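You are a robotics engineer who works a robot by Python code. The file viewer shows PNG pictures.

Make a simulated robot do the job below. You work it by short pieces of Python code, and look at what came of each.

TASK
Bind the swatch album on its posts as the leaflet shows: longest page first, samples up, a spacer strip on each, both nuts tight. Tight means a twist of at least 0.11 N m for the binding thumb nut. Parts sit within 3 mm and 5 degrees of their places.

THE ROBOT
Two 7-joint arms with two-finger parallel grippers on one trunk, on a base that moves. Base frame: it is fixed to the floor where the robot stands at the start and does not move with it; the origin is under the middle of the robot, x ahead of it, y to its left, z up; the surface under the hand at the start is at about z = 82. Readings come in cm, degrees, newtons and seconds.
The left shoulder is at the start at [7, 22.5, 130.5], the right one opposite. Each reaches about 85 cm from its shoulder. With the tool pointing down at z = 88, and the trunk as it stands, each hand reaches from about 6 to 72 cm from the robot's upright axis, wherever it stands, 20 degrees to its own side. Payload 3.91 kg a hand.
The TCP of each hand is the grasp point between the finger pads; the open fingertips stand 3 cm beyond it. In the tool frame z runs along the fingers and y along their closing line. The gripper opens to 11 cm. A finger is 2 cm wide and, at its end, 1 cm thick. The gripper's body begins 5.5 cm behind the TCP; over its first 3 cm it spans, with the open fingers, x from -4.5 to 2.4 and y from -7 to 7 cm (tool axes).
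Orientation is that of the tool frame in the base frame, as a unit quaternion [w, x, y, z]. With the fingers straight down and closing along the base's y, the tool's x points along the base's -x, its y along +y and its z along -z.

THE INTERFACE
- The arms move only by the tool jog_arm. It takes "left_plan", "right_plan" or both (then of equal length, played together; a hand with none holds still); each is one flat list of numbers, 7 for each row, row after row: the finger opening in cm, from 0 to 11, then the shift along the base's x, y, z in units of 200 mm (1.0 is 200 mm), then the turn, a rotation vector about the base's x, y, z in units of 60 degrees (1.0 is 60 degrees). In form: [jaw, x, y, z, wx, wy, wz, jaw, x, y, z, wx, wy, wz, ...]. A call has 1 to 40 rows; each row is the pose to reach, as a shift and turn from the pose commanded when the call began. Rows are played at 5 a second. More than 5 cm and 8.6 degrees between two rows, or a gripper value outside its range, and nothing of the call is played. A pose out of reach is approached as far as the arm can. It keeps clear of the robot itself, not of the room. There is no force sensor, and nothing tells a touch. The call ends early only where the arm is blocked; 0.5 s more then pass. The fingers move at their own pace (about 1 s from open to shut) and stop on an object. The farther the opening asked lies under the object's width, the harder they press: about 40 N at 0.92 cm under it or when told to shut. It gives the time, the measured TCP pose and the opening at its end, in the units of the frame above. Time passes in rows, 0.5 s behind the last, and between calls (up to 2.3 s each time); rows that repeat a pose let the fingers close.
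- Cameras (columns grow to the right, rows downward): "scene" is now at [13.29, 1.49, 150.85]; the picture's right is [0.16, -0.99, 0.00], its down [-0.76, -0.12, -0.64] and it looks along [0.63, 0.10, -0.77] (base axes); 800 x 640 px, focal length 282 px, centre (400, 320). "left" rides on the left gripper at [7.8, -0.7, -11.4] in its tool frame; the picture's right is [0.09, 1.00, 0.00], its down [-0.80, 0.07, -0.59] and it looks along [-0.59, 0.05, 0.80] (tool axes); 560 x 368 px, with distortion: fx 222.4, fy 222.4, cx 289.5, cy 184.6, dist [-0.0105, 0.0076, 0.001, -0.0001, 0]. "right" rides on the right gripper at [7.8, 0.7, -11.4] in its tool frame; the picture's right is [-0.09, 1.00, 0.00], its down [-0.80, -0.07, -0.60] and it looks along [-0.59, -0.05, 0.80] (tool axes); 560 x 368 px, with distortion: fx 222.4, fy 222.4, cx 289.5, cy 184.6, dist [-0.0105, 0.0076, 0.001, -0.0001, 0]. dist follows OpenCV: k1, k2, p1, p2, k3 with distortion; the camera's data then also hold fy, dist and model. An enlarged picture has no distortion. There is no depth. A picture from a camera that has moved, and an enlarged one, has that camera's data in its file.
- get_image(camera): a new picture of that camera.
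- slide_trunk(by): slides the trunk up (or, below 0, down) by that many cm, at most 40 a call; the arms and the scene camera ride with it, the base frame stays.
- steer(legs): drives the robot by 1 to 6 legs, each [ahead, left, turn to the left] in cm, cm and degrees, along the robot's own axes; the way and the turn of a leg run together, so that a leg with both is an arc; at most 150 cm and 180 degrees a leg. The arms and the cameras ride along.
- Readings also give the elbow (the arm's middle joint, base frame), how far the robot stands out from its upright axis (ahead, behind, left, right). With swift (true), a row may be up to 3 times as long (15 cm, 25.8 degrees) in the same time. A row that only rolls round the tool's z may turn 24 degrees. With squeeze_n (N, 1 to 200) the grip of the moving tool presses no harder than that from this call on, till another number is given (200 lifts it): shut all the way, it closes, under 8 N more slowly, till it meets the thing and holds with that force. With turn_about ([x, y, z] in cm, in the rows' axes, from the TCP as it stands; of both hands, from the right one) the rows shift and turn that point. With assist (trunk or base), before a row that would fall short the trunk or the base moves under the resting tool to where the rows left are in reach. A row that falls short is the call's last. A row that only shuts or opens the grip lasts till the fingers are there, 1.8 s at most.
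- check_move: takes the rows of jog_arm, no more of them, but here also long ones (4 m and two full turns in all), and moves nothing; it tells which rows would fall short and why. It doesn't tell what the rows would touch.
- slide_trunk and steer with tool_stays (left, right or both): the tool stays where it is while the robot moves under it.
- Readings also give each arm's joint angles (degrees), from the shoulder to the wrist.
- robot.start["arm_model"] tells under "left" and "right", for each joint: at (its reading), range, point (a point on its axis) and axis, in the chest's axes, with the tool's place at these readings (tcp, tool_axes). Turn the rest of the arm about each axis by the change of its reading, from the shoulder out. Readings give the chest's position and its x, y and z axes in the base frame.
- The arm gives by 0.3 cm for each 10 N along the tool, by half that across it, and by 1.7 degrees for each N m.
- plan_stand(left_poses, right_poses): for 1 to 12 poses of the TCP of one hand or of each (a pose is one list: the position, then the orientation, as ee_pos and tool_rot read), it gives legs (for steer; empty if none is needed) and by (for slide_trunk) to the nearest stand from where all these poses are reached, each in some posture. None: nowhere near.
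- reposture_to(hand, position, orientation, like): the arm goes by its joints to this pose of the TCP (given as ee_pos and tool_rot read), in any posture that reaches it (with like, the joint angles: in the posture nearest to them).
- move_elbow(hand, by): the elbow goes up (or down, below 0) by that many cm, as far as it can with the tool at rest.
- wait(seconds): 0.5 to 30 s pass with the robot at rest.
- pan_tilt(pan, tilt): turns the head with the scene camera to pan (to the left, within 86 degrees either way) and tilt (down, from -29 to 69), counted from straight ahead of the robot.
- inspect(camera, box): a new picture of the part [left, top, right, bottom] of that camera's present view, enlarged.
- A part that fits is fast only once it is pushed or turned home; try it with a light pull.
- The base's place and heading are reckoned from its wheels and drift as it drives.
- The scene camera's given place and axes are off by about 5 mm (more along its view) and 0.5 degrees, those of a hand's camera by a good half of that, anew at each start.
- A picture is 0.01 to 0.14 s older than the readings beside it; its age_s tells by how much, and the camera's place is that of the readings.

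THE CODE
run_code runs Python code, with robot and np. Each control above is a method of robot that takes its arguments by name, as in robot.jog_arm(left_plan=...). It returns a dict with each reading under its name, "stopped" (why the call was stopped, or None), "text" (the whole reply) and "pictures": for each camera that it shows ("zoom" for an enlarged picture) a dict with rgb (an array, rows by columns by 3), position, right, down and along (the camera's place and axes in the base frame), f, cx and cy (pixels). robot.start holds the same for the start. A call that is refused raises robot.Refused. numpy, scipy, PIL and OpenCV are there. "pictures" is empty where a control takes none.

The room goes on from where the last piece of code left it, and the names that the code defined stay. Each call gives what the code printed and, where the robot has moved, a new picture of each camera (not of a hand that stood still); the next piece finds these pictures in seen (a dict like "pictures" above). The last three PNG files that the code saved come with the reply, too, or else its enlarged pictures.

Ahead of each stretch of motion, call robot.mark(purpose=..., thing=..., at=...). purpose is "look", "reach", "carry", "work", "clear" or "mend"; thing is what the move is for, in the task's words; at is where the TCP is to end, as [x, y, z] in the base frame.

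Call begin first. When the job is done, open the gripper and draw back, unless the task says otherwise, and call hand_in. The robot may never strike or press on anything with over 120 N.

Request:
begin()

```text
The code runs in /workdir/runs/start0.
time: 0.0
left_ee_pos: [34.66, 37.7, 112.73]
left_tool_rot: [-0.001, 0.001, 1.0, -0.001]
left_width: 11.01
left_joint angles: [3.7, 127.2, -5.2, 128.6, -64.3, 27.7, 132.1]
left_elbow: [7.84, 46.42, 148.85]
right_ee_pos: [44.35, -1.82, 114.39]
right_tool_rot: [-0.001, 0.0, 1.0, 0.0]
right_width: 11.0
right_joint angles: [142.0, 5.9, -131.7, 105.6, -43.1, 41.3, -172.2]
right_elbow: [26.44, -24.03, 153.19]
trunk travel left (down, up): [-80.0, 14.0]
robot x, y, heading: [0.07, -0.29, 0.2]
stands out: [48.9, 26.5, 54.8, 30.9]
chest position: [0.53, 0.22, 130.36]
chest axes: [[1.0, 0.0, -0.0032], [0.0, 1.0, -0.0016], [0.0032, 0.0016, 1.0]]
head pan, tilt: [9.0, 50.3]
at 0 s; pictures: scene, right, left
```

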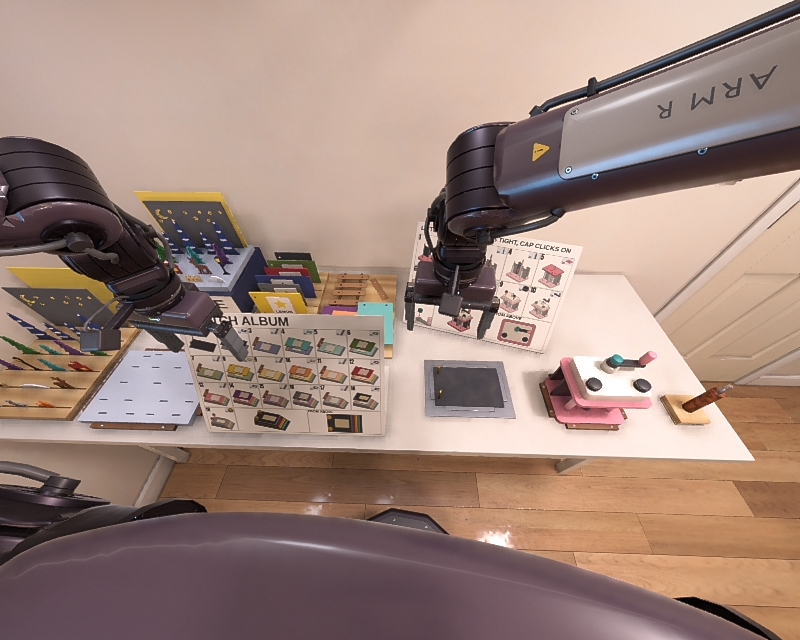

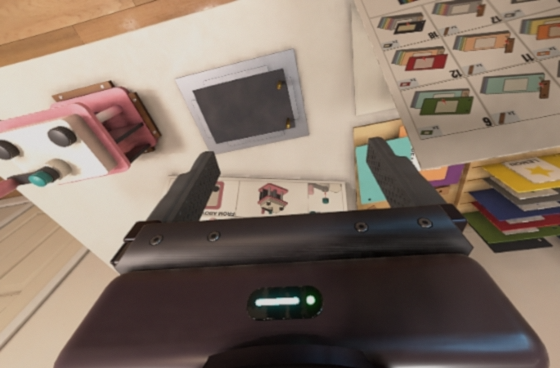

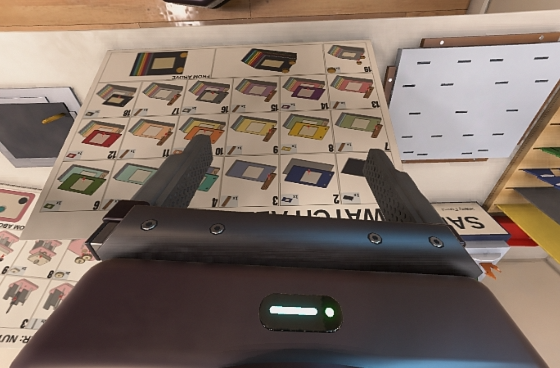

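```python
import numpy as np
from PIL import Image
print(robot.start.keys())
print(robot.start['arm_model'])
def save(p,name):
    Image.fromarray(np.asarray(p['rgb']).astype(np.uint8)).save(name)
r=robot.inspect(camera='scene',box=[180,300,400,445]); z=r['pictures']['zoom']; print({k:v for k,v in z.items() if k!='rgb'}, z['rgb'].shape); save(z,'a.png')
r=robot.inspect(camera='scene',box=[235,235,415,365]); save(r['pictures']['zoom'],'b.png')
r=robot.inspect(camera='scene',box=[410,340,530,430]); save(r['pictures']['zoom'],'c.png')
print(r['text'])
```

```text
dict_keys(['stopped', 'text', 'time', 'left_ee_pos', 'left_tool_rot', 'left_width', 'left_joint angles', 'left_elbow', 'right_ee_pos', 'right_tool_rot', 'right_width', 'right_joint angles', 'right_elbow', 'trunk travel left (down, up)', 'robot x, y, heading', 'stands out', 'chest position', 'chest axes', 'head pan, tilt', 'pictures', 'arm_model'])
{'left': {'at': [3.68, 127.23, -5.25, 128.56, -64.25, 27.73, 132.05], 'range': [[-66.0, 170.0], [-23.0, 147.0], [-147.0, 147.0], [2.0, 144.0], [-84.0, 84.0], [-115.0, 115.0], [-172.0, 172.0]], 'point': [[6.58, 15.29, 0.07], [6.58, 22.29, 0.08], [6.22, 29.44, 5.52], [7.36, 46.25, 18.21], [31.51, 34.67, 8.28], [33.88, 37.28, 1.66], [33.91, 37.29, -3.84]], 'axis': [[0.0, -1.0, -0.0016], [0.9977, -0.0001, 0.0674], [0.0408, -0.7952, -0.6049], [-0.0378, 0.6038, -0.7963], [-0.5905, -0.6563, -0.4696], [-0.7425, 0.6698, -0.0024], [-0.0051, -0.0021, 1.0]], 'slides': [False, False, False, False, False, False, False], 'tcp': [33.98, 37.32, -17.34], 'tool_axes': [[-1.0, 0.0, -0.0051], [0.0, 1.0, 0.0021], [0.0051, 0.0021, -1.0]]}, 'right': {'at': [142.04, 5.87, -131.69, 105.63, -43.12, 41.26, -172.21], 'range': [[-66.0, 170.0], [-23.0, 147.0], [-147.0, 147.0], [2.0, 144.0], [-84.0, 84.0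], [-115.0, 115.0], [-172.0, 172.0]], 'point': [[6.58, -15.71, 0.01], [6.58, -22.71, 0.0], [12.07, -23.65, 7.08], [26.01, -24.33, 22.89], [38.53, -2.93, 8.69], [43.46, -2.25, 3.08], [43.49, -2.24, -2.42]], 'axis': [[0.0, -1.0, -0.0016], [0.7904, 0.001, -0.6126], [0.6094, -0.1035, 0.786], [-0.5485, 0.6608, 0.5123], [0.7411, 0.1006, 0.6638], [-0.1357, 0.9907, 0.0014], [0.0055, 0.0022, -1.0]], 'slides': [False, False, False, False, False, False, False], 'tcp': [43.56, -2.21, -15.92], 'tool_axes': [[-1.0, -0.0002, -0.0055], [-0.0002, 1.0, 0.0022], [0.0055, 0.0022, -1.0]]}}
{'position': array([ 13.29,   1.49, 150.85]), 'right': array([ 0.1567, -0.9876,  0.0011]), 'down': array([-0.7615, -0.1216, -0.6367]), 'along': array([ 0.6289,  0.0989, -0.7711]), 'f': 1025.4, 'cx': 800.0, 'cy': 129.1, 'age_s': 0.113} (640, 800, 3)
6.67 times; it has an f, cx and cy of its own
at 0 s; pictures: a.png, b.png, c.png
```

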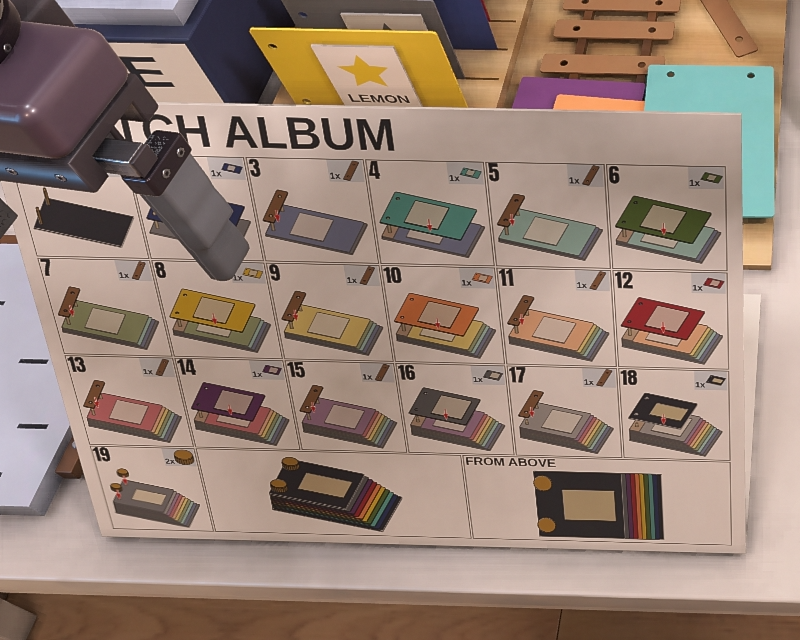

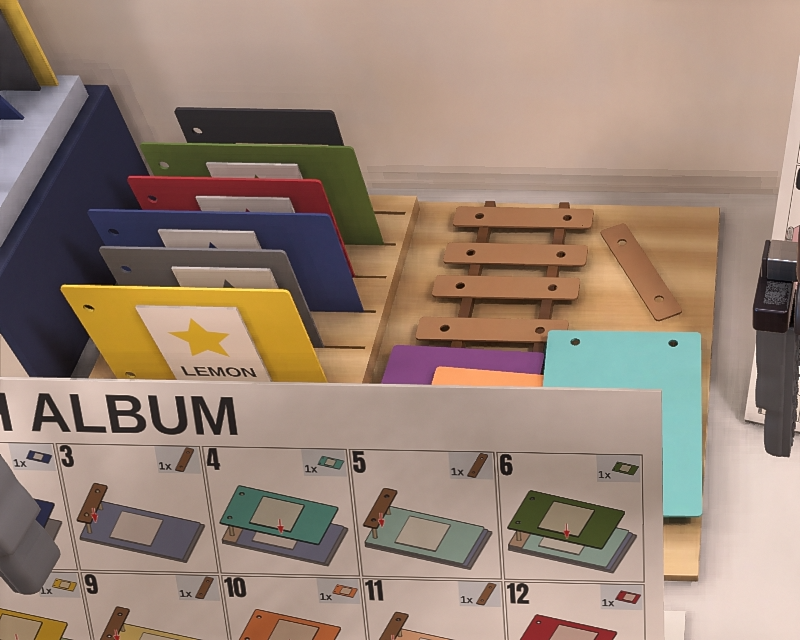

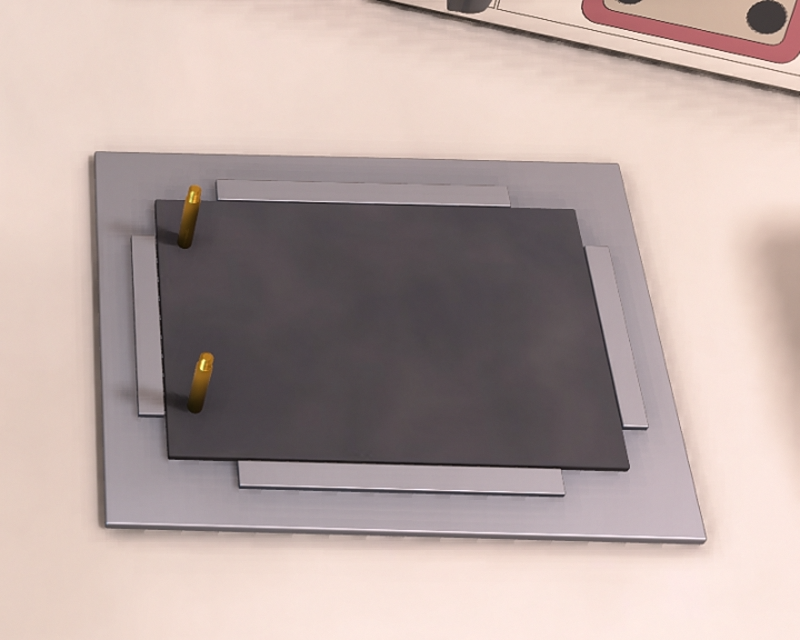

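```python
r=robot.inspect(camera='scene',box=[190,335,300,440]); save(r['pictures']['zoom'],'a.png')
r=robot.inspect(camera='scene',box=[280,335,390,440]); save(r['pictures']['zoom'],'b.png')
r=robot.inspect(camera='right',box=[330,100,560,270]); save(r['pictures']['zoom'],'c.png')
```

```text
at 0 s; pictures: a.png, b.png, c.png
```

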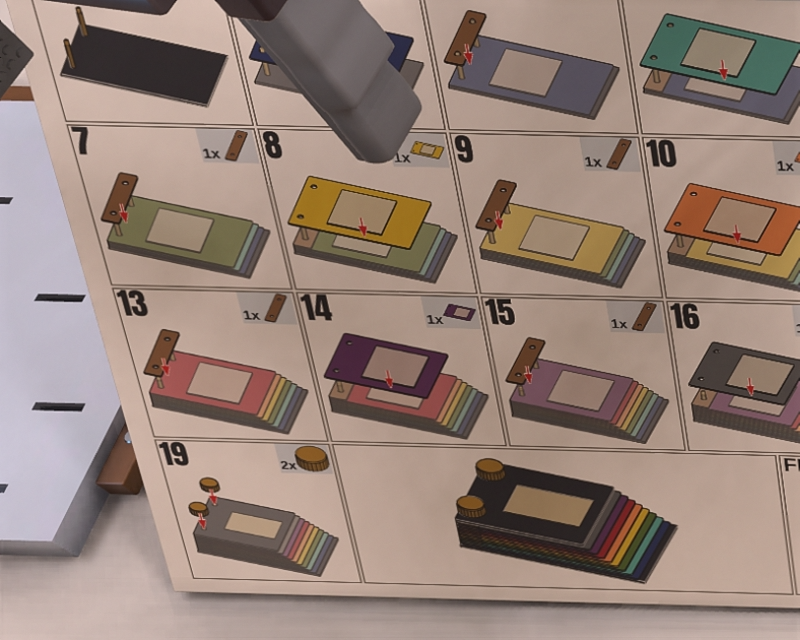

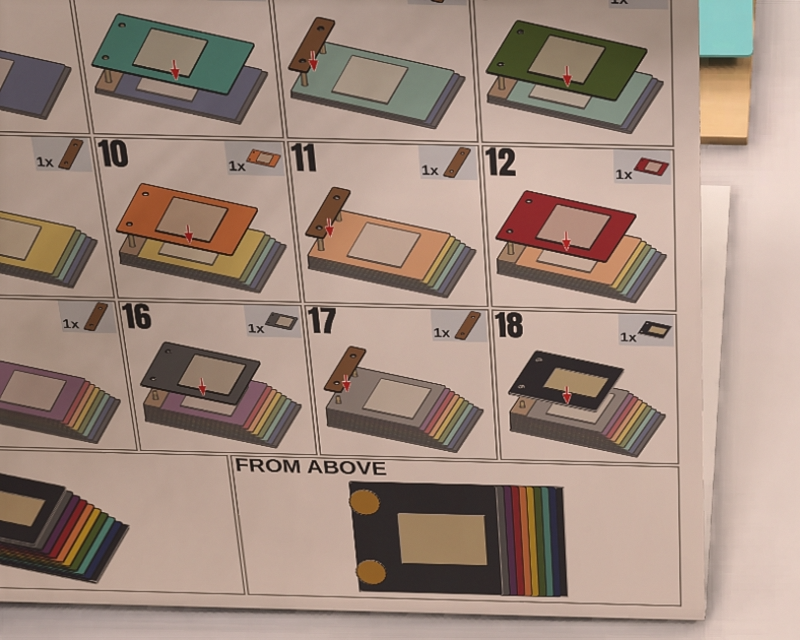

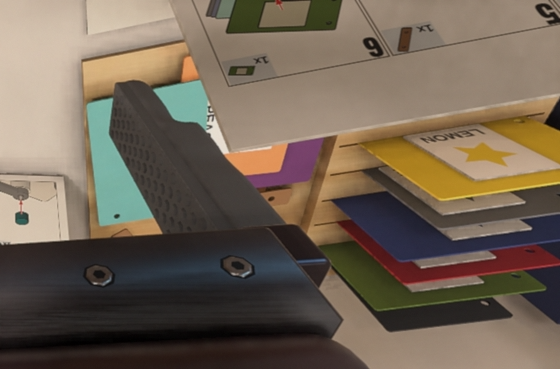

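```python
r=robot.inspect(camera='left',box=[200,30,400,220]); im=np.asarray(r['pictures']['zoom']['rgb']); Image.fromarray(im[::-1,::-1].copy()).save('a.png')
r=robot.inspect(camera='left',box=[30,30,240,230]); im=np.asarray(r['pictures']['zoom']['rgb']); Image.fromarray(im[::-1,::-1].copy()).save('b.png')
r=robot.inspect(camera='scene',box=[300,260,410,370]); save(r['pictures']['zoom'],'c.png')
```

```text
at 0 s; pictures: a.png, b.png, c.png
```

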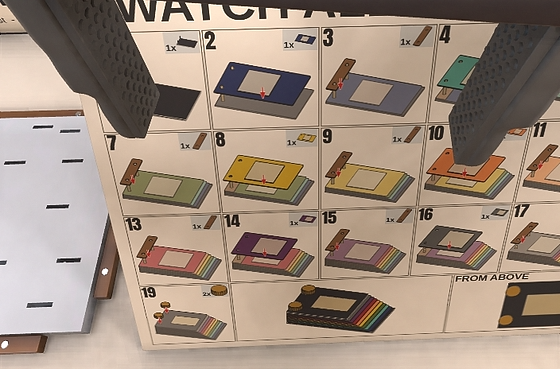

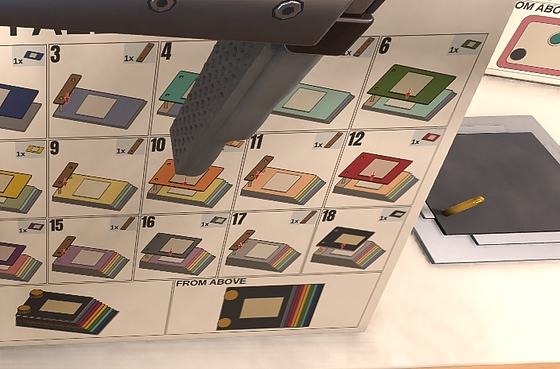

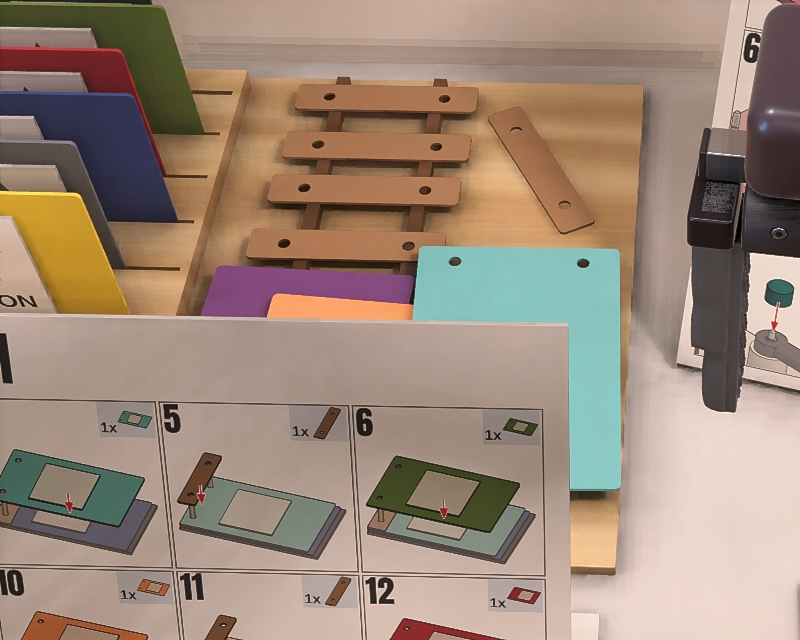

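```python
import cv2
from scipy.spatial.transform import Rotation as Rot
np.set_printoptions(precision=2,suppress=True,linewidth=150)
S0=robot.start['pictures']
for k,p in S0.items(): print(k,{a:b for a,b in p.items() if a!='rgb'})
def ray(p,u,v):
    if p.get('dist') is not None and np.any(np.array(p['dist'])!=0):
        K=np.array([[p['f'],0,p['cx']],[0,p.get('fy',p['f']),p['cy']],[0,0,1.]])
        x,y=cv2.undistortPoints(np.array([[[u,v]]],float),K,np.array(p['dist'],float))[0,0]
    else:
        x=(u-p['cx'])/p['f']; y=(v-p['cy'])/p['f']
    d=np.array(p['along'])+x*np.array(p['right'])+y*np.array(p['down'])
    return np.array(p['position'],float),d/np.linalg.norm(d)
def onz(p,u,v,z):
    o,d=ray(p,u,v); return o+d*(z-o[2])/d[2]
def proj(p,X):
    X=np.atleast_2d(np.array(X,float))-np.array(p['position'])
    c=np.stack([X@np.array(p['right']),X@np.array(p['down']),X@np.array(p['along'])],1)
    if p.get('dist') is not None and np.any(np.array(p['dist'])!=0):
        K=np.array([[p['f'],0,p['cx']],[0,p.get('fy',p['f']),p['cy']],[0,0,1.]])
        return cv2.projectPoints(c,np.zeros(3),np.zeros(3),K,np.array(p['dist'],float))[0][:,0]
    return np.stack([p['cx']+p['f']*c[:,0]/c[:,2],p['cy']+p['f']*c[:,1]/c[:,2]],1)
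def tri(obs):
    A=np.zeros((3,3));b=np.zeros(3);R=[]
    for p,u,v in obs:
        o,d=ray(p,u,v);M=np.eye(3)-np.outer(d,d);A+=M;b+=M@o;R.append((o,d))
    X=np.linalg.solve(A,b)
    return X,[float(np.linalg.norm(np.cross(X-o,d))) for o,d in R]
def zoom(cam,box,name=None):
    z=robot.inspect(camera=cam,box=[int(b) for b in box])['pictures']['zoom']
    if name: save(z,name)
    return z
zs_base=zoom('scene',[410,340,530,430])
zs_parts=zoom('scene',[235,235,415,365])
zr_base=zoom('right',[165,40,325,160],'a.png')
zl_base=zoom('left',[0,70,120,180],'b.png')
zr_all=zoom('right',[330,0,560,170],'c.png')
for n,(u,v) in dict(p1=(184,244),p2=(196,408),c1=(155,200),c2=(575,209),c3=(628,468),c4=(167,458),o1=(95,153),o2=(620,164),o3=(706,540),o4=(103,525)).items(): print(n,onz(zs_base,u,v,82.8))
```

```text
scene {'position': array([ 13.29,   1.49, 150.85]), 'right': array([ 0.16, -0.99,  0.  ]), 'down': array([-0.76, -0.12, -0.64]), 'along': array([ 0.63,  0.1 , -0.77]), 'f': 282.0, 'cx': 400.0, 'cy': 320.0, 'age_s': 0.113}
right {'position': array([ 36.64,  -1.04, 125.67]), 'right': array([ 0.09,  1.  , -0.  ]), 'down': array([ 0.8 , -0.07,  0.59]), 'along': array([ 0.59, -0.05, -0.81]), 'f': 222.4, 'cx': 289.5, 'cy': 184.6, 'fy': 222.4, 'dist': array([-0.01,  0.01,  0.  , -0.  ,  0.  ]), 'model': 'radial', 'age_s': 0.125}
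left {'position': array([ 26.88,  37.15, 124.1 ]), 'right': array([-0.09,  1.  , -0.  ]), 'down': array([0.8 , 0.07, 0.59]), 'along': array([ 0.59,  0.05, -0.81]), 'f': 222.4, 'cx': 289.5, 'cy': 184.6, 'fy': 222.4, 'dist': array([-0.01,  0.01,  0.  , -0.  ,  0.  ]), 'model': 'radial', 'age_s': 0.122}
p1 [51.82 -2.78 82.8 ]
p2 [44.86 -3.74 82.8 ]
c1 [53.67 -1.45 82.8 ]
c2 [ 55.97 -18.55  82.8 ]
c3 [ 45.03 -19.87  82.8 ]
c4 [42.71 -2.8  82.8 ]
o1 [55.52  1.23 82.8 ]
o2 [ 58.45 -20.53  82.8 ]
o3 [ 42.7  -22.47  82.8 ]
o4 [39.79 -0.68 82.8 ]
at 0 s; pictures: a.png, b.png, c.png
```

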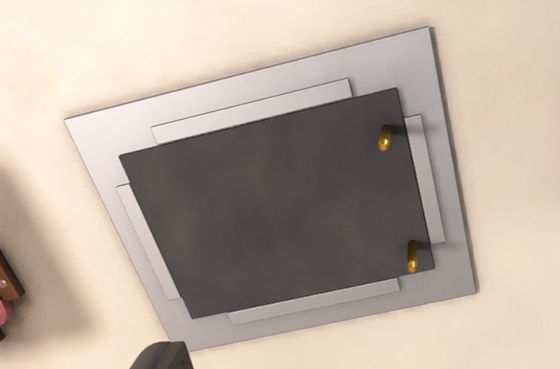

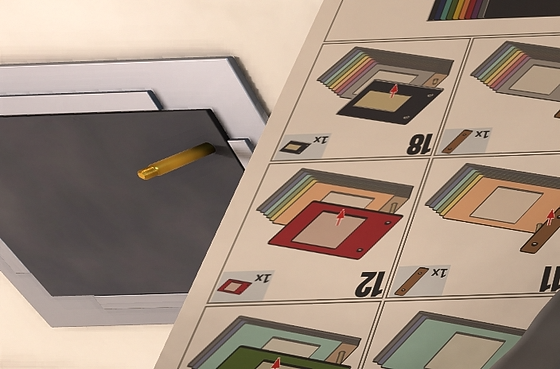

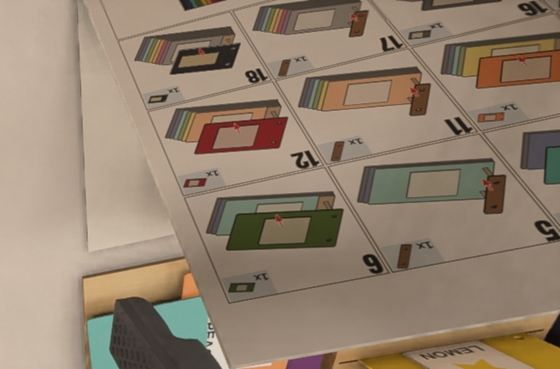

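```python
for n,a,b in [('c1',(155,200),(435,270)),('c2',(575,209),(190,319)),('c3',(628,468),(119,154)),('c4',(167,458),(398,88)),('p1t',(194,189),(412,268)),('p2t',(205,358),(384,146)),('p1b',(184,243),(412,244)),('p2b',(196,406),(385,129)),('o3',(706,540),(64,118)),('o4',(103,525),(429,26))]:
    print(n,tri([(zs_base,*a),(zr_base,*b)]))
print(tri([(zs_base,205,358),(zl_base,143,174)]),tri([(zs_base,196,406),(zl_base,208,150)]))
print(tri([(zr_base,384,146),(zl_base,143,174)]),tri([(zr_base,385,129),(zl_base,208,150)]))
zs_leaf=zoom('scene',[180,300,400,445])
# leaflet top right corner
print('leaf TR',tri([(zs_leaf,742,113),(zr_all,228,367)]))
print('leaf BR',onz(zs_leaf,745,552,82),'BL',onz(zs_leaf,103,535,82))
zr2=zoom('right',[330,100,560,270],'a.png')
print('leaf TR',tri([(zs_leaf,742,113),(zr2,226,152)]))
print('yellow TR',tri([(zs_parts,289,290),(zr2,425,199)]))
print('blue TR',tri([(zs_parts,329,214),(zr2,394,262)]))
print('green TR',tri([(zs_parts,352,147),(zr2,378,310)]))
print('black TR',tri([(zs_parts,334,111),(zr2,388,331)]))
print('black TL',tri([(zs_parts,176,108),(zr2,513,316)]))
print('teal TR',tri([(zs_parts,700,333),(zr2,99,225)]))
print('teal BR',tri([(zs_parts,701,516),(zr2,86,102)]))
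print('teal hole',tri([(zs_parts,673,343),(zr2,118,216)]))
print('tray BR',tri([(zs_parts,697,577),(zr2,82,61)]))
```

```text
c1 (array([54.54, -1.45, 81.36]), [0.05814005970657772, 0.05814005970658254])
c2 (array([ 56.16, -18.63,  82.47]), [0.018737114335212798, 0.018737114335217894])
c3 (array([ 45.26, -19.97,  82.21]), [0.08788592924326709, 0.0878859292432674])
c4 (array([43.24, -2.81, 81.58]), [0.0725574102183528, 0.07255741021835144])
p1t (array([52.25, -2.74, 86.43]), [0.018247244705410254, 0.01824724470540728])
p2t (array([45.31, -3.65, 86.16]), [0.030567335966807607, 0.030567335966808773])
p1b (array([52.47, -2.81, 81.74]), [0.03369851470353591, 0.033698514703535624])
p2b (array([45.26, -3.75, 82.11]), [0.03897876676981277, 0.03897876676981103])
o3 (array([ 43.11, -22.76,  81.7 ]), [0.10466115795866215, 0.10466115795867478])
o4 (array([40.35, -0.71, 81.37]), [0.01580326725618108, 0.01580326725618145])
(array([44.55, -3.58, 87.23]), [0.20425092471676706, 0.20425092471675685]) (array([44.66, -3.7 , 83.1 ]), [0.13162405732468802, 0.13162405732468813])
(array([44.76, -3.63, 87.09]), [0.350392984313349, 0.35039298431337274]) (array([44.83, -3.72, 83.01]), [0.26481593529029296, 0.264815935290293])
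leaf TR (array([ 49.01,  10.34, 107.82]), [0.00877226538036503, 0.008772265380359023])
leaf BR [33.7   8.26 82.  ] BL [28.15 50.04 82.  ]
leaf TR (array([ 49.19,  10.39, 107.64]), [0.013170575923427463, 0.013170575923444046])
yellow TR (array([67.4 , 40.09, 91.25]), [0.0017125693400160537, 0.0017125693399948523])
blue TR (array([73.96, 39.41, 92.49]), [0.14142994274509385, 0.14142994274507442])
green TR (array([79.71, 39.53, 93.71]), [0.10003936972203147, 0.10003936972202754])
black TR (array([83.75, 42.46, 93.46]), [0.08852724380943025, 0.08852724380945085])
black TL (array([82.14, 54.05, 93.56]), [0.092392610714976, 0.09239261071501492])
teal TR (array([75.35, 13.75, 83.11]), [0.017499361407877626, 0.017499361407889207])
teal BR (array([59.01, 10.79, 83.41]), [0.012505057926791395, 0.012505057926802614])
teal hole (array([72.97, 15.27, 84.38]), [0.060628386126399536, 0.060628386126423316])
tray BR (array([55.5 , 10.49, 81.66]), [0.02824314947780599, 0.028243149477807566])
at 0 s; pictures: a.png
```

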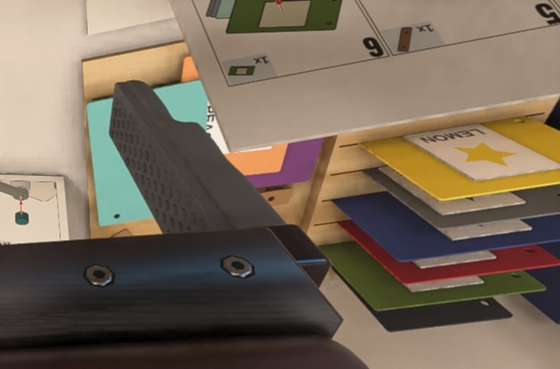

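```python
s=S0['scene']
print('table front',onz(s,5,438,82),onz(s,400,449,82),onz(s,753,459,82),'back',onz(s,622,273,82),onz(s,400,268,82))
for z in (5,15,25,35): print('base wheel',z,onz(s,400,509,z),onz(s,700,598,z),onz(s,180,499,z))
zp=zoom('scene',[300,260,410,370])
for z in (82.8,83.5):
    P={n:onz(zp,u,v,z) for n,(u,v) in dict(tTL=(415,246),tTR=(620,249),tBR=(621,490),h1=(455,261),h2=(583,263),s1a=(329,96),s1b=(444,99),s1l=(295,97),s1r=(478,100),s1t=(386,85),s1bt=(386,112),s4a=(284,243),s4b=(409,246),d1=(516,130),d2=(564,205),pTL=(216,266),oTL=(272,294)).items()}
    print(z,P)
    d=lambda a,b:np.linalg.norm(P[a]-P[b])
    print('teal w',d('tTL','tTR'),'l',d('tTR','tBR'),'holes',d('h1','h2'),'spacer holes',d('s1a','s1b'),d('s4a','s4b'),d('d1','d2'),'len',d('s1l','s1r'),'w',d('s1t','s1bt'))
zoom('scene',[335,265,400,317],'a.png');zoom('scene',[240,240,330,312],'b.png'); zoom('scene',[330,470,500,560],'c.png')
```

```text
table front [19.3  96.33 82.  ] [31.47  4.29 82.  ] [ 41.86 -74.59  82.  ] back [104.44 -66.76  82.  ] [94.32 14.27 82.  ]
base wheel 5 [27.72  3.61  5.  ] [  17.98 -110.34    5.  ] [16.18 99.73  5.  ]
base wheel 15 [26.73  3.46 15.  ] [  17.65 -102.67   15.  ] [15.98 92.99 15.  ]
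base wheel 25 [25.74  3.32 25.  ] [ 17.33 -95.01  25.  ] [15.78 86.26 25.  ]
base wheel 35 [24.75  3.17 35.  ] [ 17.01 -87.34  35.  ] [15.58 79.52 35.  ]
82.8 {'tTL': array([74.07, 25.23, 82.8 ]), 'tTR': array([75.68, 13.71, 82.8 ]), 'tBR': array([59.4, 10.8, 82.8]), 'h1': array([73.31, 22.72, 82.8 ]), 'h2': array([74.29, 15.58, 82.8 ]), 's1a': array([85.54, 33.64, 82.8 ]), 's1b': array([86.39, 26.58, 82.8 ]), 's1l': array([85.12, 35.68, 82.8 ]), 's1r': array([86.63, 24.49, 82.8 ]), 's1t': array([87.07, 30.44, 82.8 ]), 's1bt': array([84.68, 29.79, 82.8 ]), 's4a': array([73.13, 32.64, 82.8 ]), 's4b': array([74.02, 25.57, 82.8 ]), 'd1': array([84.37, 21.61, 82.8 ]), 'd2': array([78.6 , 17.52, 82.8 ]), 'pTL': array([70.82, 35.87, 82.8 ]), 'oTL': array([69.3 , 32.13, 82.8 ])}
teal w 11.633074205915593 l 16.533413931701798 holes 7.208734083614501 spacer holes 7.113012522779341 7.125287081643412 7.072050656310648 len 11.290228107015523 w 2.479601968352624
83.5 {'tTL': array([73.45, 24.99, 83.5 ]), 'tTR': array([75.04, 13.58, 83.5 ]), 'tBR': array([58.93, 10.71, 83.5 ]), 'h1': array([72.69, 22.5 , 83.5 ]), 'h2': array([73.67, 15.43, 83.5 ]), 's1a': array([84.79, 33.31, 83.5 ]), 's1b': array([85.63, 26.32, 83.5 ]), 's1l': array([84.38, 35.33, 83.5 ]), 's1r': array([85.87, 24.26, 83.5 ]), 's1t': array([86.31, 30.14, 83.5 ]), 's1bt': array([83.95, 29.5 , 83.5 ]), 's4a': array([72.51, 32.32, 83.5 ]), 's4b': array([73.4 , 25.32, 83.5 ]), 'd1': array([83.63, 21.41, 83.5 ]), 'd2': array([77.93, 17.35, 83.5 ]), 'pTL': array([70.23, 35.52, 83.5 ]), 'oTL': array([68.72, 31.81, 83.5 ])}
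teal w 11.513409959859148 l 16.363342076416107 holes 7.1345810511599845 spacer holes 7.039844135329723 7.051992431281173 6.999303625312593 len 11.174090565870614 w 2.454095408795762
at 0 s; pictures: a.png, b.png, c.png
```

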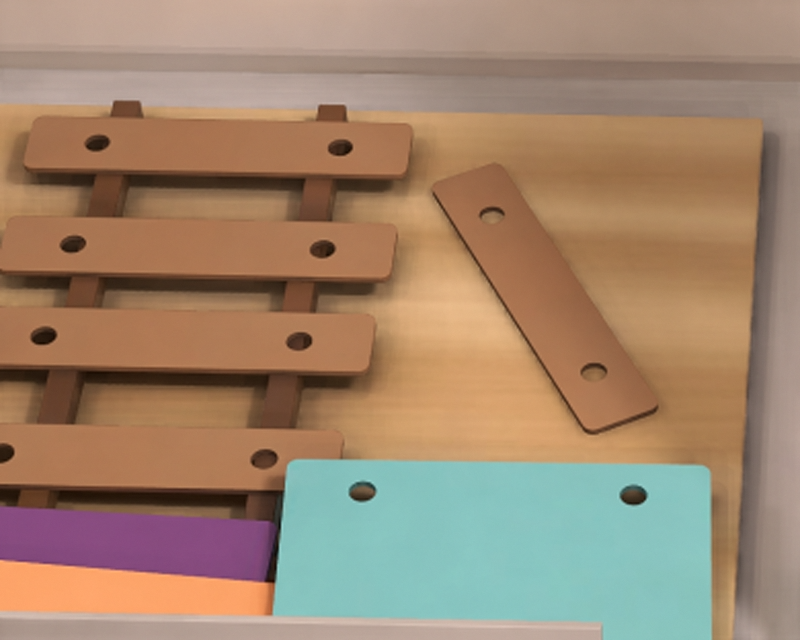

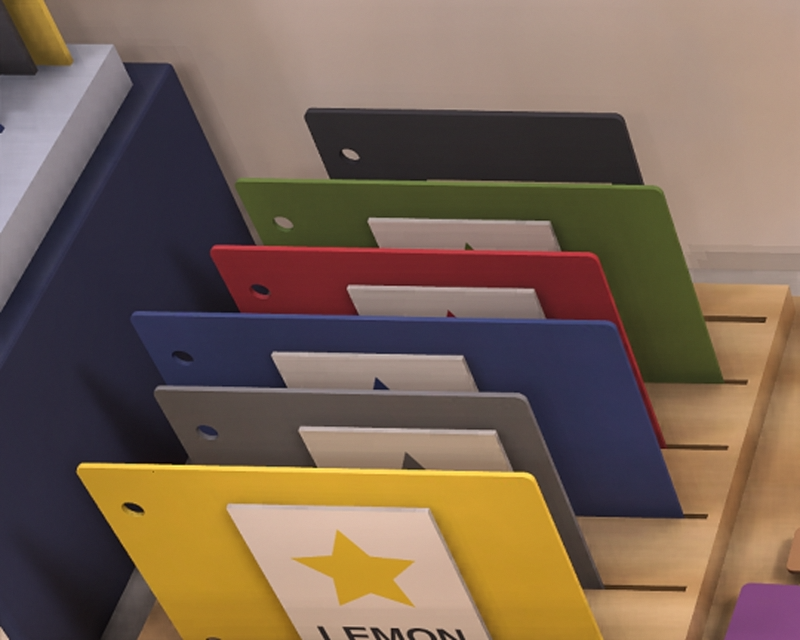

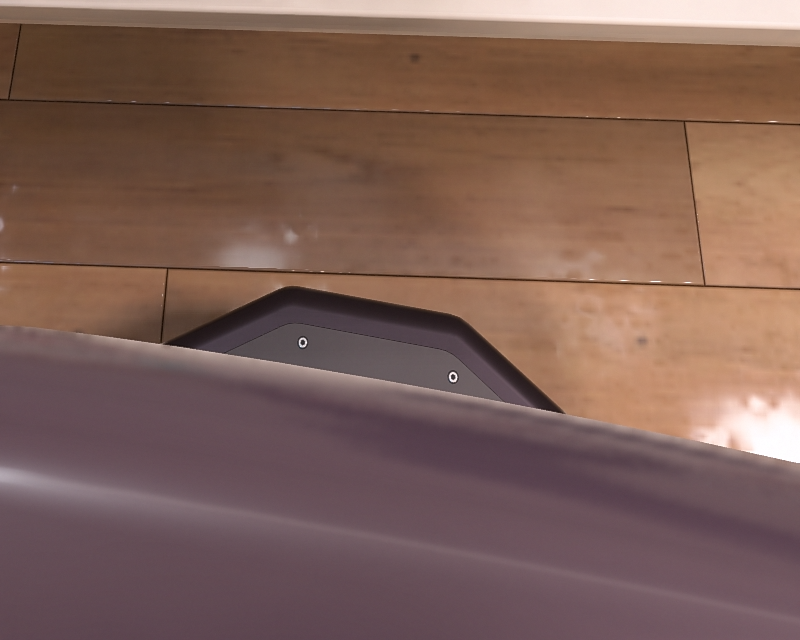

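```python
AM=robot.start['arm_model']
def q2R(q): return Rot.from_quat([q[1],q[2],q[3],q[0]]).as_matrix()
def R2q(R):
    x,y,z,w=Rot.from_matrix(R).as_quat(); return [float(w),float(x),float(y),float(z)]
def rv(ax,deg):
    ax=np.array(ax,float); return Rot.from_rotvec(ax/np.linalg.norm(ax)*np.radians(deg)).as_matrix()
Rz=lambda d:rv([0,0,1],d); Rx=lambda d:rv([1,0,0],d); Ry=lambda d:rv([0,1,0],d)
DOWN=np.diag([-1.,1,-1])
def fk_chest(h,q):
    m=AM[h];R=np.eye(3);t=np.zeros(3);pts=[];axs=[]
    for i in range(7):
        p=np.array(m['point'][i]);a=np.array(m['axis'][i])
        pts.append(R@p+t);axs.append(R@a)
        Ri=rv(a,q[i]-m['at'][i]); t=R@(p-Ri@p)+t; R=R@Ri
    return R@np.array(m['tcp'])+t,R@np.array(m['tool_axes']).T,np.array(pts),np.array(axs)
for h in ('left','right'):
    p,R,pts,ax=fk_chest(h,[0,0,0,2,0,0,0]);print(h,p,'\n',R,'\n',pts,'\n',ax)
TH=7.6
U=Rz(TH)[:,0];V=Rz(TH)[:,1]
def T2B(u,v,z): return Rz(TH)@np.array([u,v,z],float)
def B2T(p): return Rz(-TH)@np.array(p,float)
def pose(p,R): return [float(a) for a in p]+R2q(R)
Rd=Rz(TH)@DOWN
r=robot.plan_stand(left_poses=[pose(T2B(88.5,36,95),Rz(90)@Rd),pose(T2B(88.5,18,86),Rz(90)@Rd)],right_poses=[pose(T2B(47.5,-16,86),Rd)])
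print(r['text'])
r=robot.plan_stand(left_poses=[pose(T2B(88.5,36,95),Rz(90)@Rd)],right_poses=[pose(T2B(47.5,-16,86),Rd),pose(T2B(88.5,18,86),Rz(90)@Rd)])
print(r['text'])
zoom('left',[100,0,300,130],'a.png'); zoom('scene',[100,170,320,346],'b.png');zoom('scene',[380,200,720,472],'c.png')
```

```text
left [  8.78  22.42 -84.93] 
 [[-1.   -0.    0.04]
 [-0.    1.    0.  ]
 [-0.04  0.   -1.  ]] 
 [[  6.58  15.29   0.07]
 [  6.58  22.29   0.08]
 [  6.62  22.31  -8.91]
 [  8.68  22.34 -29.9 ]
 [  7.77  22.38 -58.45]
 [  8.06  22.39 -65.95]
 [  8.27  22.4  -71.44]] 
 [[ 0.   -1.   -0.  ]
 [ 1.    0.    0.  ]
 [-0.   -0.    1.  ]
 [ 0.   -1.   -0.  ]
 [ 1.    0.    0.04]
 [ 0.   -1.   -0.  ]
 [-0.04 -0.    1.  ]]
right [  8.76 -22.57 -85.03] 
 [[-1.   -0.    0.04]
 [-0.    1.    0.  ]
 [-0.04  0.   -1.  ]] 
 [[  6.58 -15.71   0.01]
 [  6.58 -22.71  -0.  ]
 [  6.61 -22.7   -9.01]
 [  8.68 -22.67 -30.  ]
 [  7.76 -22.62 -58.55]
 [  8.04 -22.61 -66.05]
 [  8.25 -22.6  -71.54]] 
 [[ 0.   -1.   -0.  ]
 [-1.    0.   -0.  ]
 [ 0.    0.   -1.  ]
 [ 0.   -1.   -0.  ]
 [-1.   -0.   -0.04]
 [ 0.   -1.   -0.  ]
 [ 0.04  0.   -1.  ]]
legs: [[15.0, 15.0, 0.0], [0.0, 0.0, -30.0]]
by: -20.0
legs: None
by: None
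at 0 s; pictures: scene, a.png, b.png, c.png
```

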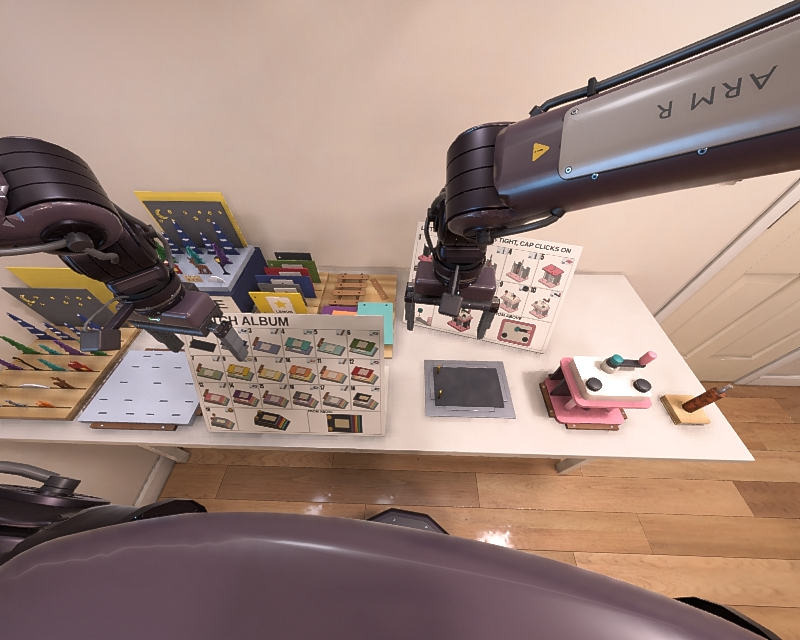

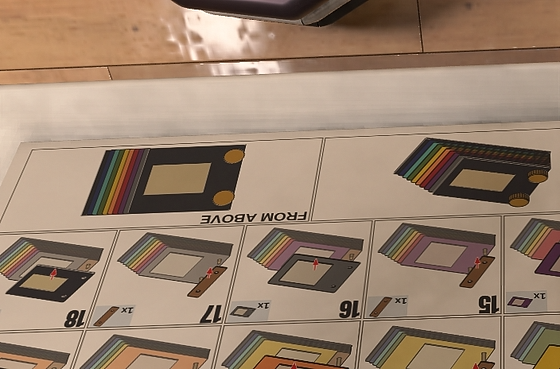

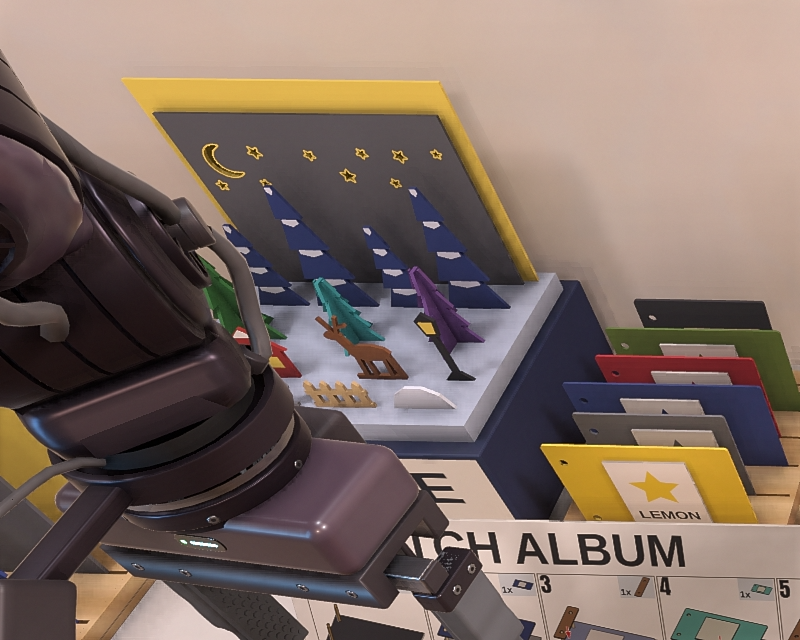

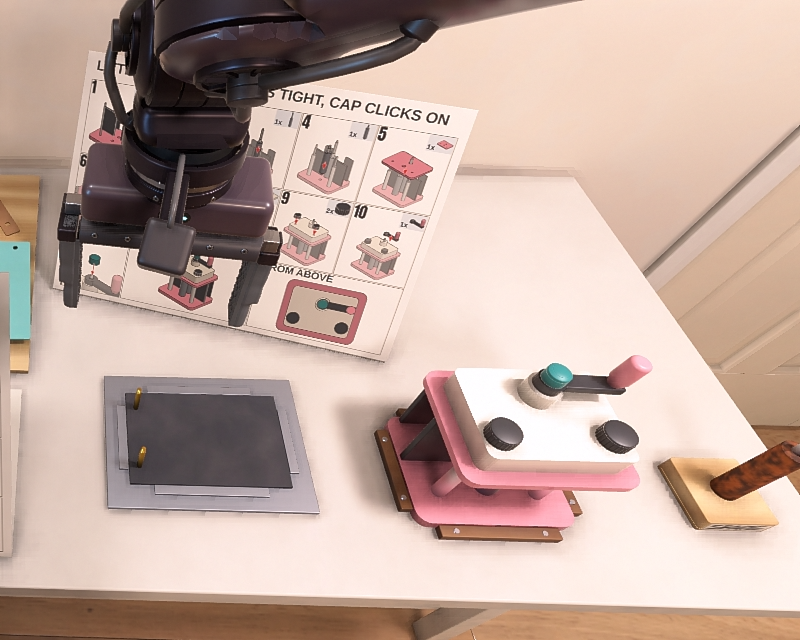

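```python
for uu in (74,78,82,85,88,91):
    r=robot.plan_stand(left_poses=[pose(T2B(uu,36,95),Rz(90)@Rd)],right_poses=[pose(T2B(uu,0,95),Rd)])
    print(uu,r['text'].replace('\n',' '))
zc=zoom('scene',[380,200,720,472])
print('leaf2 bottom',B2T(onz(zc,54,289,82)),B2T(onz(zc,384,361,82)))
for z in (100,104,108): print('leaf2 top',z,B2T(onz(zc,90,51,z)),B2T(onz(zc,478,110,z)))
print('pink base',B2T(onz(zc,376,430,82)),B2T(onz(zc,404,512,82)))
for z in (92,95,98): print('pink top',z,B2T(onz(zc,425,374,z)),B2T(onz(zc,470,488,z)))
zb=zoom('scene',[100,170,320,346])
for z in (92,95,98): print('box',z,B2T(onz(zb,578,282,z)),B2T(onz(zb,478,458,z)))
print('box bottom',B2T(onz(zs_parts,70,377,82)))
zk=zoom('scene',[240,240,330,312])
for n,a,b in [('yellow',(78,465),(534,475)),('grey',(154,387),(526,396)),('blue',(131,312),(615,323)),('red',(210,245),(596,254)),('green',(235,180),(660,187)),('black',(304,108),(624,114))]:
    A=B2T(onz(zk,*a,93.6));B=B2T(onz(zk,*b,93.6));print(n,A,B,np.linalg.norm(A-B))
print('slots',[B2T(onz(zk,u,v,83.8)) for u,v in [(765,319),(746,382),(727,448),(707,516),(685,589)]])
```

```text
74 legs: [[15.0, 22.5, 0.0]] by: -10.0
78 legs: [[15.0, 30.0, 0.0]] by: -10.0
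82 legs: [[15.0, 22.5, 0.0]] by: -10.0
85 legs: None by: None
88 legs: None by: None
91 legs: None by: None
leaf2 bottom [69.08  0.1  82.  ] [ 58.76 -40.57  82.  ]
leaf2 top 100 [ 97.37  -4.25 100.  ] [ 85.05 -53.17 100.  ]
leaf2 top 104 [ 90.77  -3.94 104.  ] [ 79.42 -49.01 104.  ]
leaf2 top 108 [ 84.16  -3.63 108.  ] [ 73.78 -44.85 108.  ]
pink base [ 49.39 -36.89  82.  ] [ 39.98 -37.09  82.  ]
pink top 92 [ 50.67 -38.48  92.  ] [ 38.51 -38.5   92.  ]
pink top 95 [ 48.77 -36.54  95.  ] [ 37.23 -36.55  95.  ]
pink top 98 [ 46.87 -34.59  98.  ] [ 35.94 -34.6   98.  ]
box 92 [92.95 50.05 92.  ] [69.76 50.09 92.  ]
box 95 [88.89 47.48 95.  ] [66.89 47.52 95.  ]
box 98 [84.83 44.91 98.  ] [64.01 44.95 98.  ]
box bottom [71.97 49.34 82.  ]
yellow [69.79 44.36 93.6 ] [69.72 29.57 93.6 ] 14.787051710330342
grey [73.47 43.17 93.6 ] [73.36 30.75 93.6 ] 12.424253275863729
blue [77.13 45.24 93.6 ] [77.   28.64 93.6 ] 16.606979044097212
red [80.67 43.72 93.6 ] [80.54 30.12 93.6 ] 13.59791188919038
green [84.23 44.01 93.6 ] [84.24 28.69 93.6 ] 15.318724752747944
black [88.45 42.82 93.6 ] [88.4  30.93 93.6 ] 11.89014072217614
slots [array([88.28, 27.67, 83.8 ]), array([84.63, 27.71, 83.8 ]), array([80.99, 27.72, 83.8 ]), array([77.41, 27.74, 83.8 ]), array([73.75, 27.78, 83.8 ])]
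at 0 s; pictures: scene, 034_zoom.png, 035_zoom.png, 036_zoom.png
```

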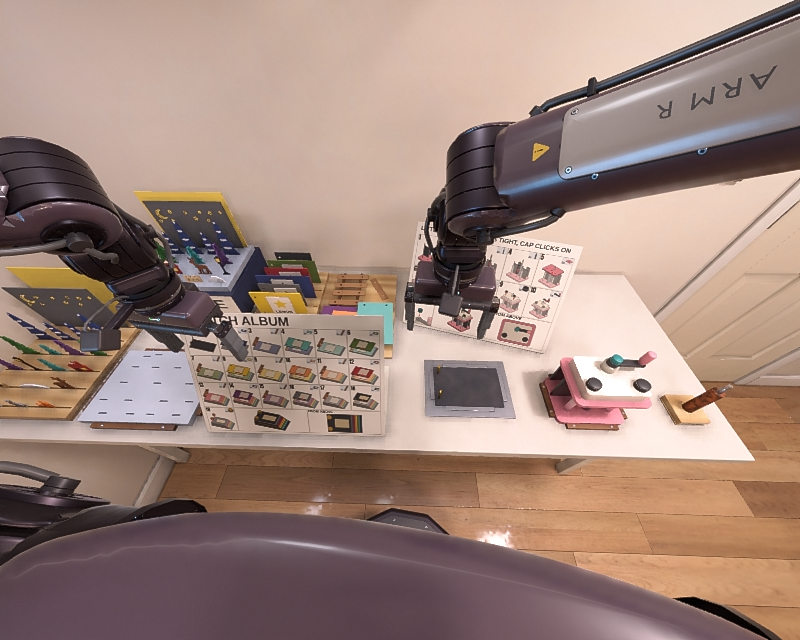

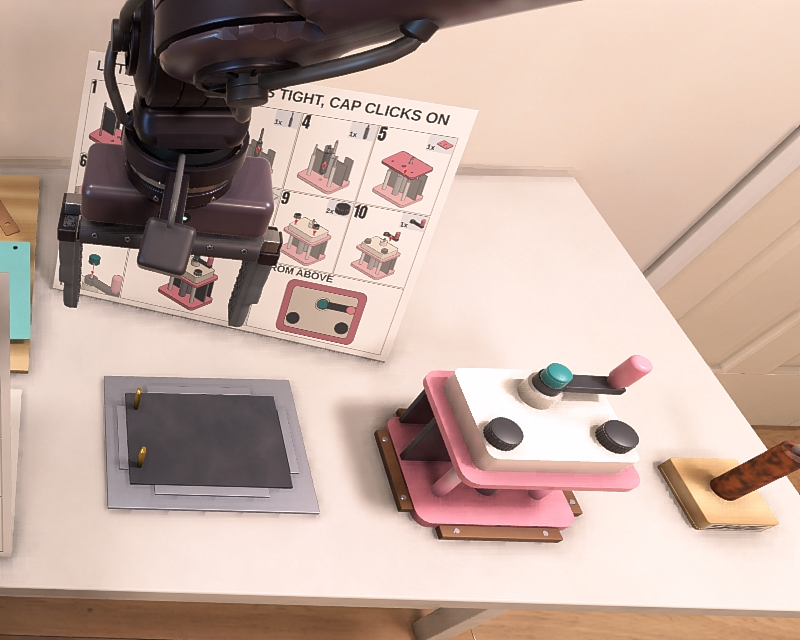

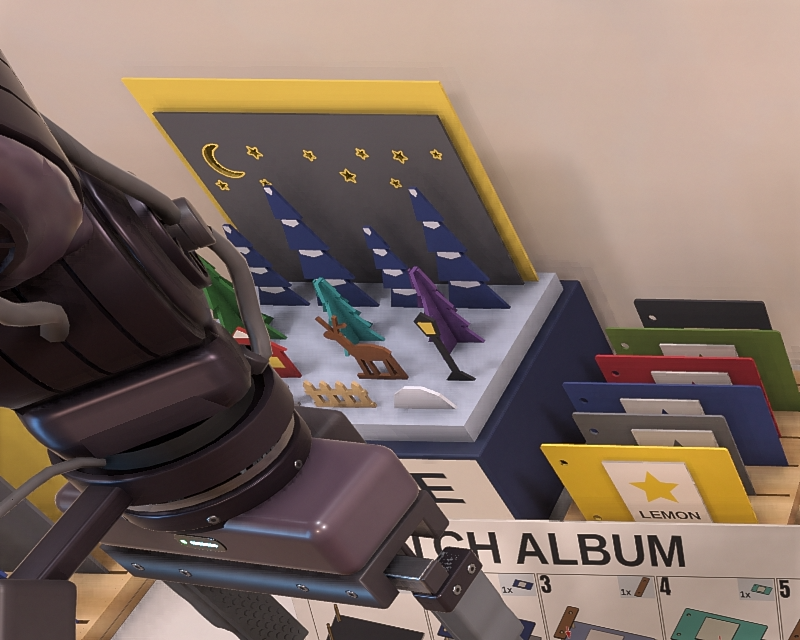

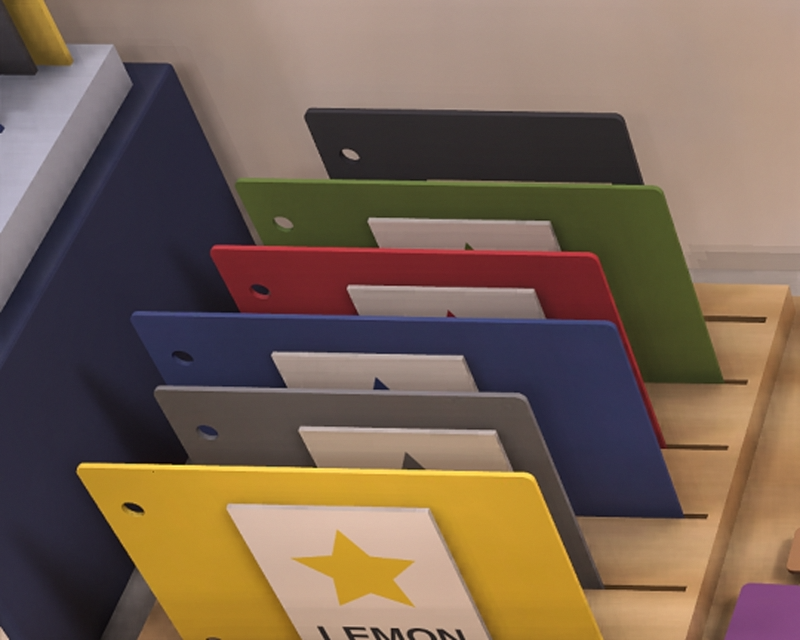

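```python
ST=dict(robot.start)
CMD={h:(np.array(ST[h+'_ee_pos'],float),q2R(ST[h+'_tool_rot']),11.0) for h in ('left','right')}
def show(r):
    print('t',r['time'],'stopped',r['stopped'])
    for h in ('left','right'):
        p=np.array(r[h+'_ee_pos']);R=q2R(r[h+'_tool_rot'])
        print(h,'B',p,'T',B2T(p),'w',r[h+'_width'],'q',np.array(r[h+'_joint angles']),'elbT',B2T(r[h+'_elbow']))
    print('base',r['robot x, y, heading'],'chest',r['chest position'])
robot.mark(purpose='reach',thing='blue page in the rack',at=[58,44,118])
rows=[]
for s_ in (0.3,0.7,1.0): rows+=[11,0,0,5*s_/20,0,0,0]
r=robot.jog_arm(left_plan=rows,right_plan=rows); print(r['text'])
r=robot.steer(legs=[[14.5,16.2,-12.6]]); print(r['text']); ST=r
```

```text
time: 1.9
left_ee_pos: [34.68, 37.55, 117.8]
left_tool_rot: [-0.001, 0.001, 1.0, -0.001]
left_width: 11.01
left_joint angles: [8.3, 131.1, -1.8, 127.0, -68.5, 36.3, 130.3]
left_elbow: [6.03, 45.42, 150.13]
right_ee_pos: [44.11, -1.92, 119.4]
right_tool_rot: [-0.001, 0.0, 1.0, 0.0]
right_width: 11.0
right_joint angles: [149.7, 5.8, -132.5, 104.7, -41.7, 49.4, -172.3]
right_elbow: [23.42, -24.14, 155.53]
left joints allow a turn about the tool's z of: [300.0, -40.0]
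right joints allow a turn about the tool's z of: [360.0, -10.0]
trunk travel left (down, up): [-80.0, 14.0]
robot x, y, heading: [0.07, -0.29, 0.2]
stands out: [48.7, 26.5, 53.4, 30.8]
chest position: [0.5, 0.2, 130.35]
chest axes: [[1.0, 0.0, -0.003], [0.0, 1.0, -0.0015], [0.003, 0.0015, 1.0]]
head pan, tilt: [9.0, 50.3]
time: 4.2
left_ee_pos: [58.94, 43.58, 117.75]
left_tool_rot: [-0.002, 0.11, 0.994, -0.002]
left_width: 11.01
left_joint angles: [8.6, 131.1, -1.9, 127.1, -68.6, 36.5, 130.3]
left_elbow: [32.31, 57.18, 150.12]
right_ee_pos: [59.5, 3.13, 119.35]
right_tool_rot: [-0.003, 0.111, 0.994, -0.002]
right_width: 11.0
right_joint angles: [149.7, 5.9, -132.5, 104.9, -41.7, 49.4, -172.2]
right_elbow: [34.15, -14.14, 155.72]
trunk travel left (down, up): [-80.0, 14.0]
robot x, y, heading: [16.41, 15.26, -12.8]
stands out: [48.8, 26.5, 53.5, 30.7]
chest position: [17.31, 14.84, 130.34]
chest axes: [[0.9754, -0.2205, -0.0041], [0.2205, 0.9754, -0.0024], [0.0045, 0.0015, 1.0]]
head pan, tilt: [9.0, 50.3]
at 4 s; pictures: scene, right, left
```

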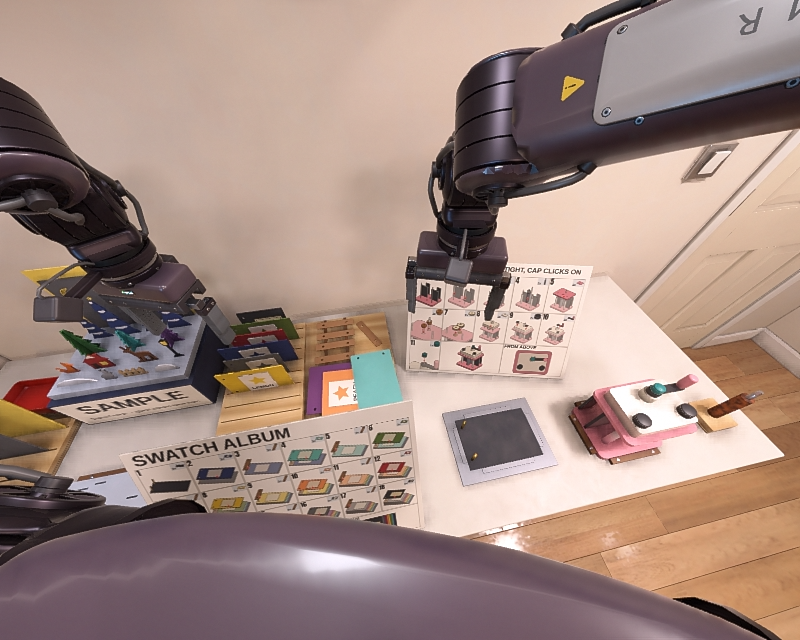

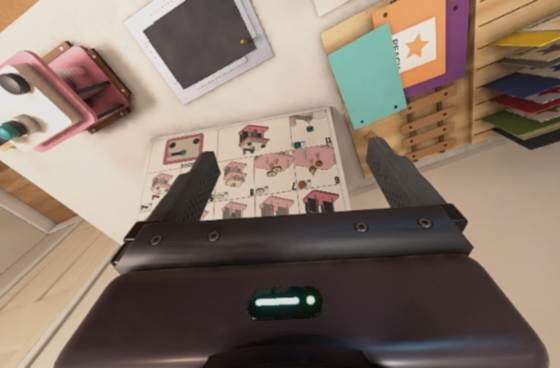

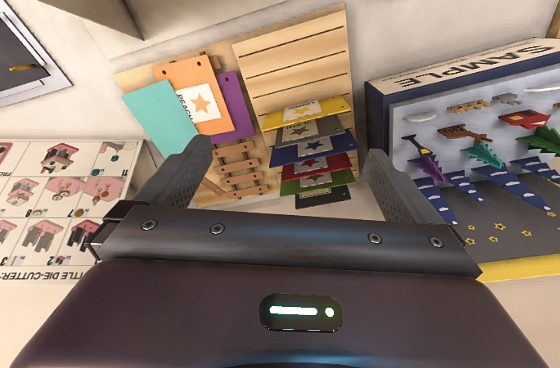

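```python
S1=dict(seen)
zs1=zoom('scene',[290,305,420,425],'a.png')
zl1=zoom('left',[105,40,285,160],'b.png')
zr1=zoom('right',[310,0,490,130],'c.png')
```

```text
at 4 s; pictures: a.png, b.png, c.png
```

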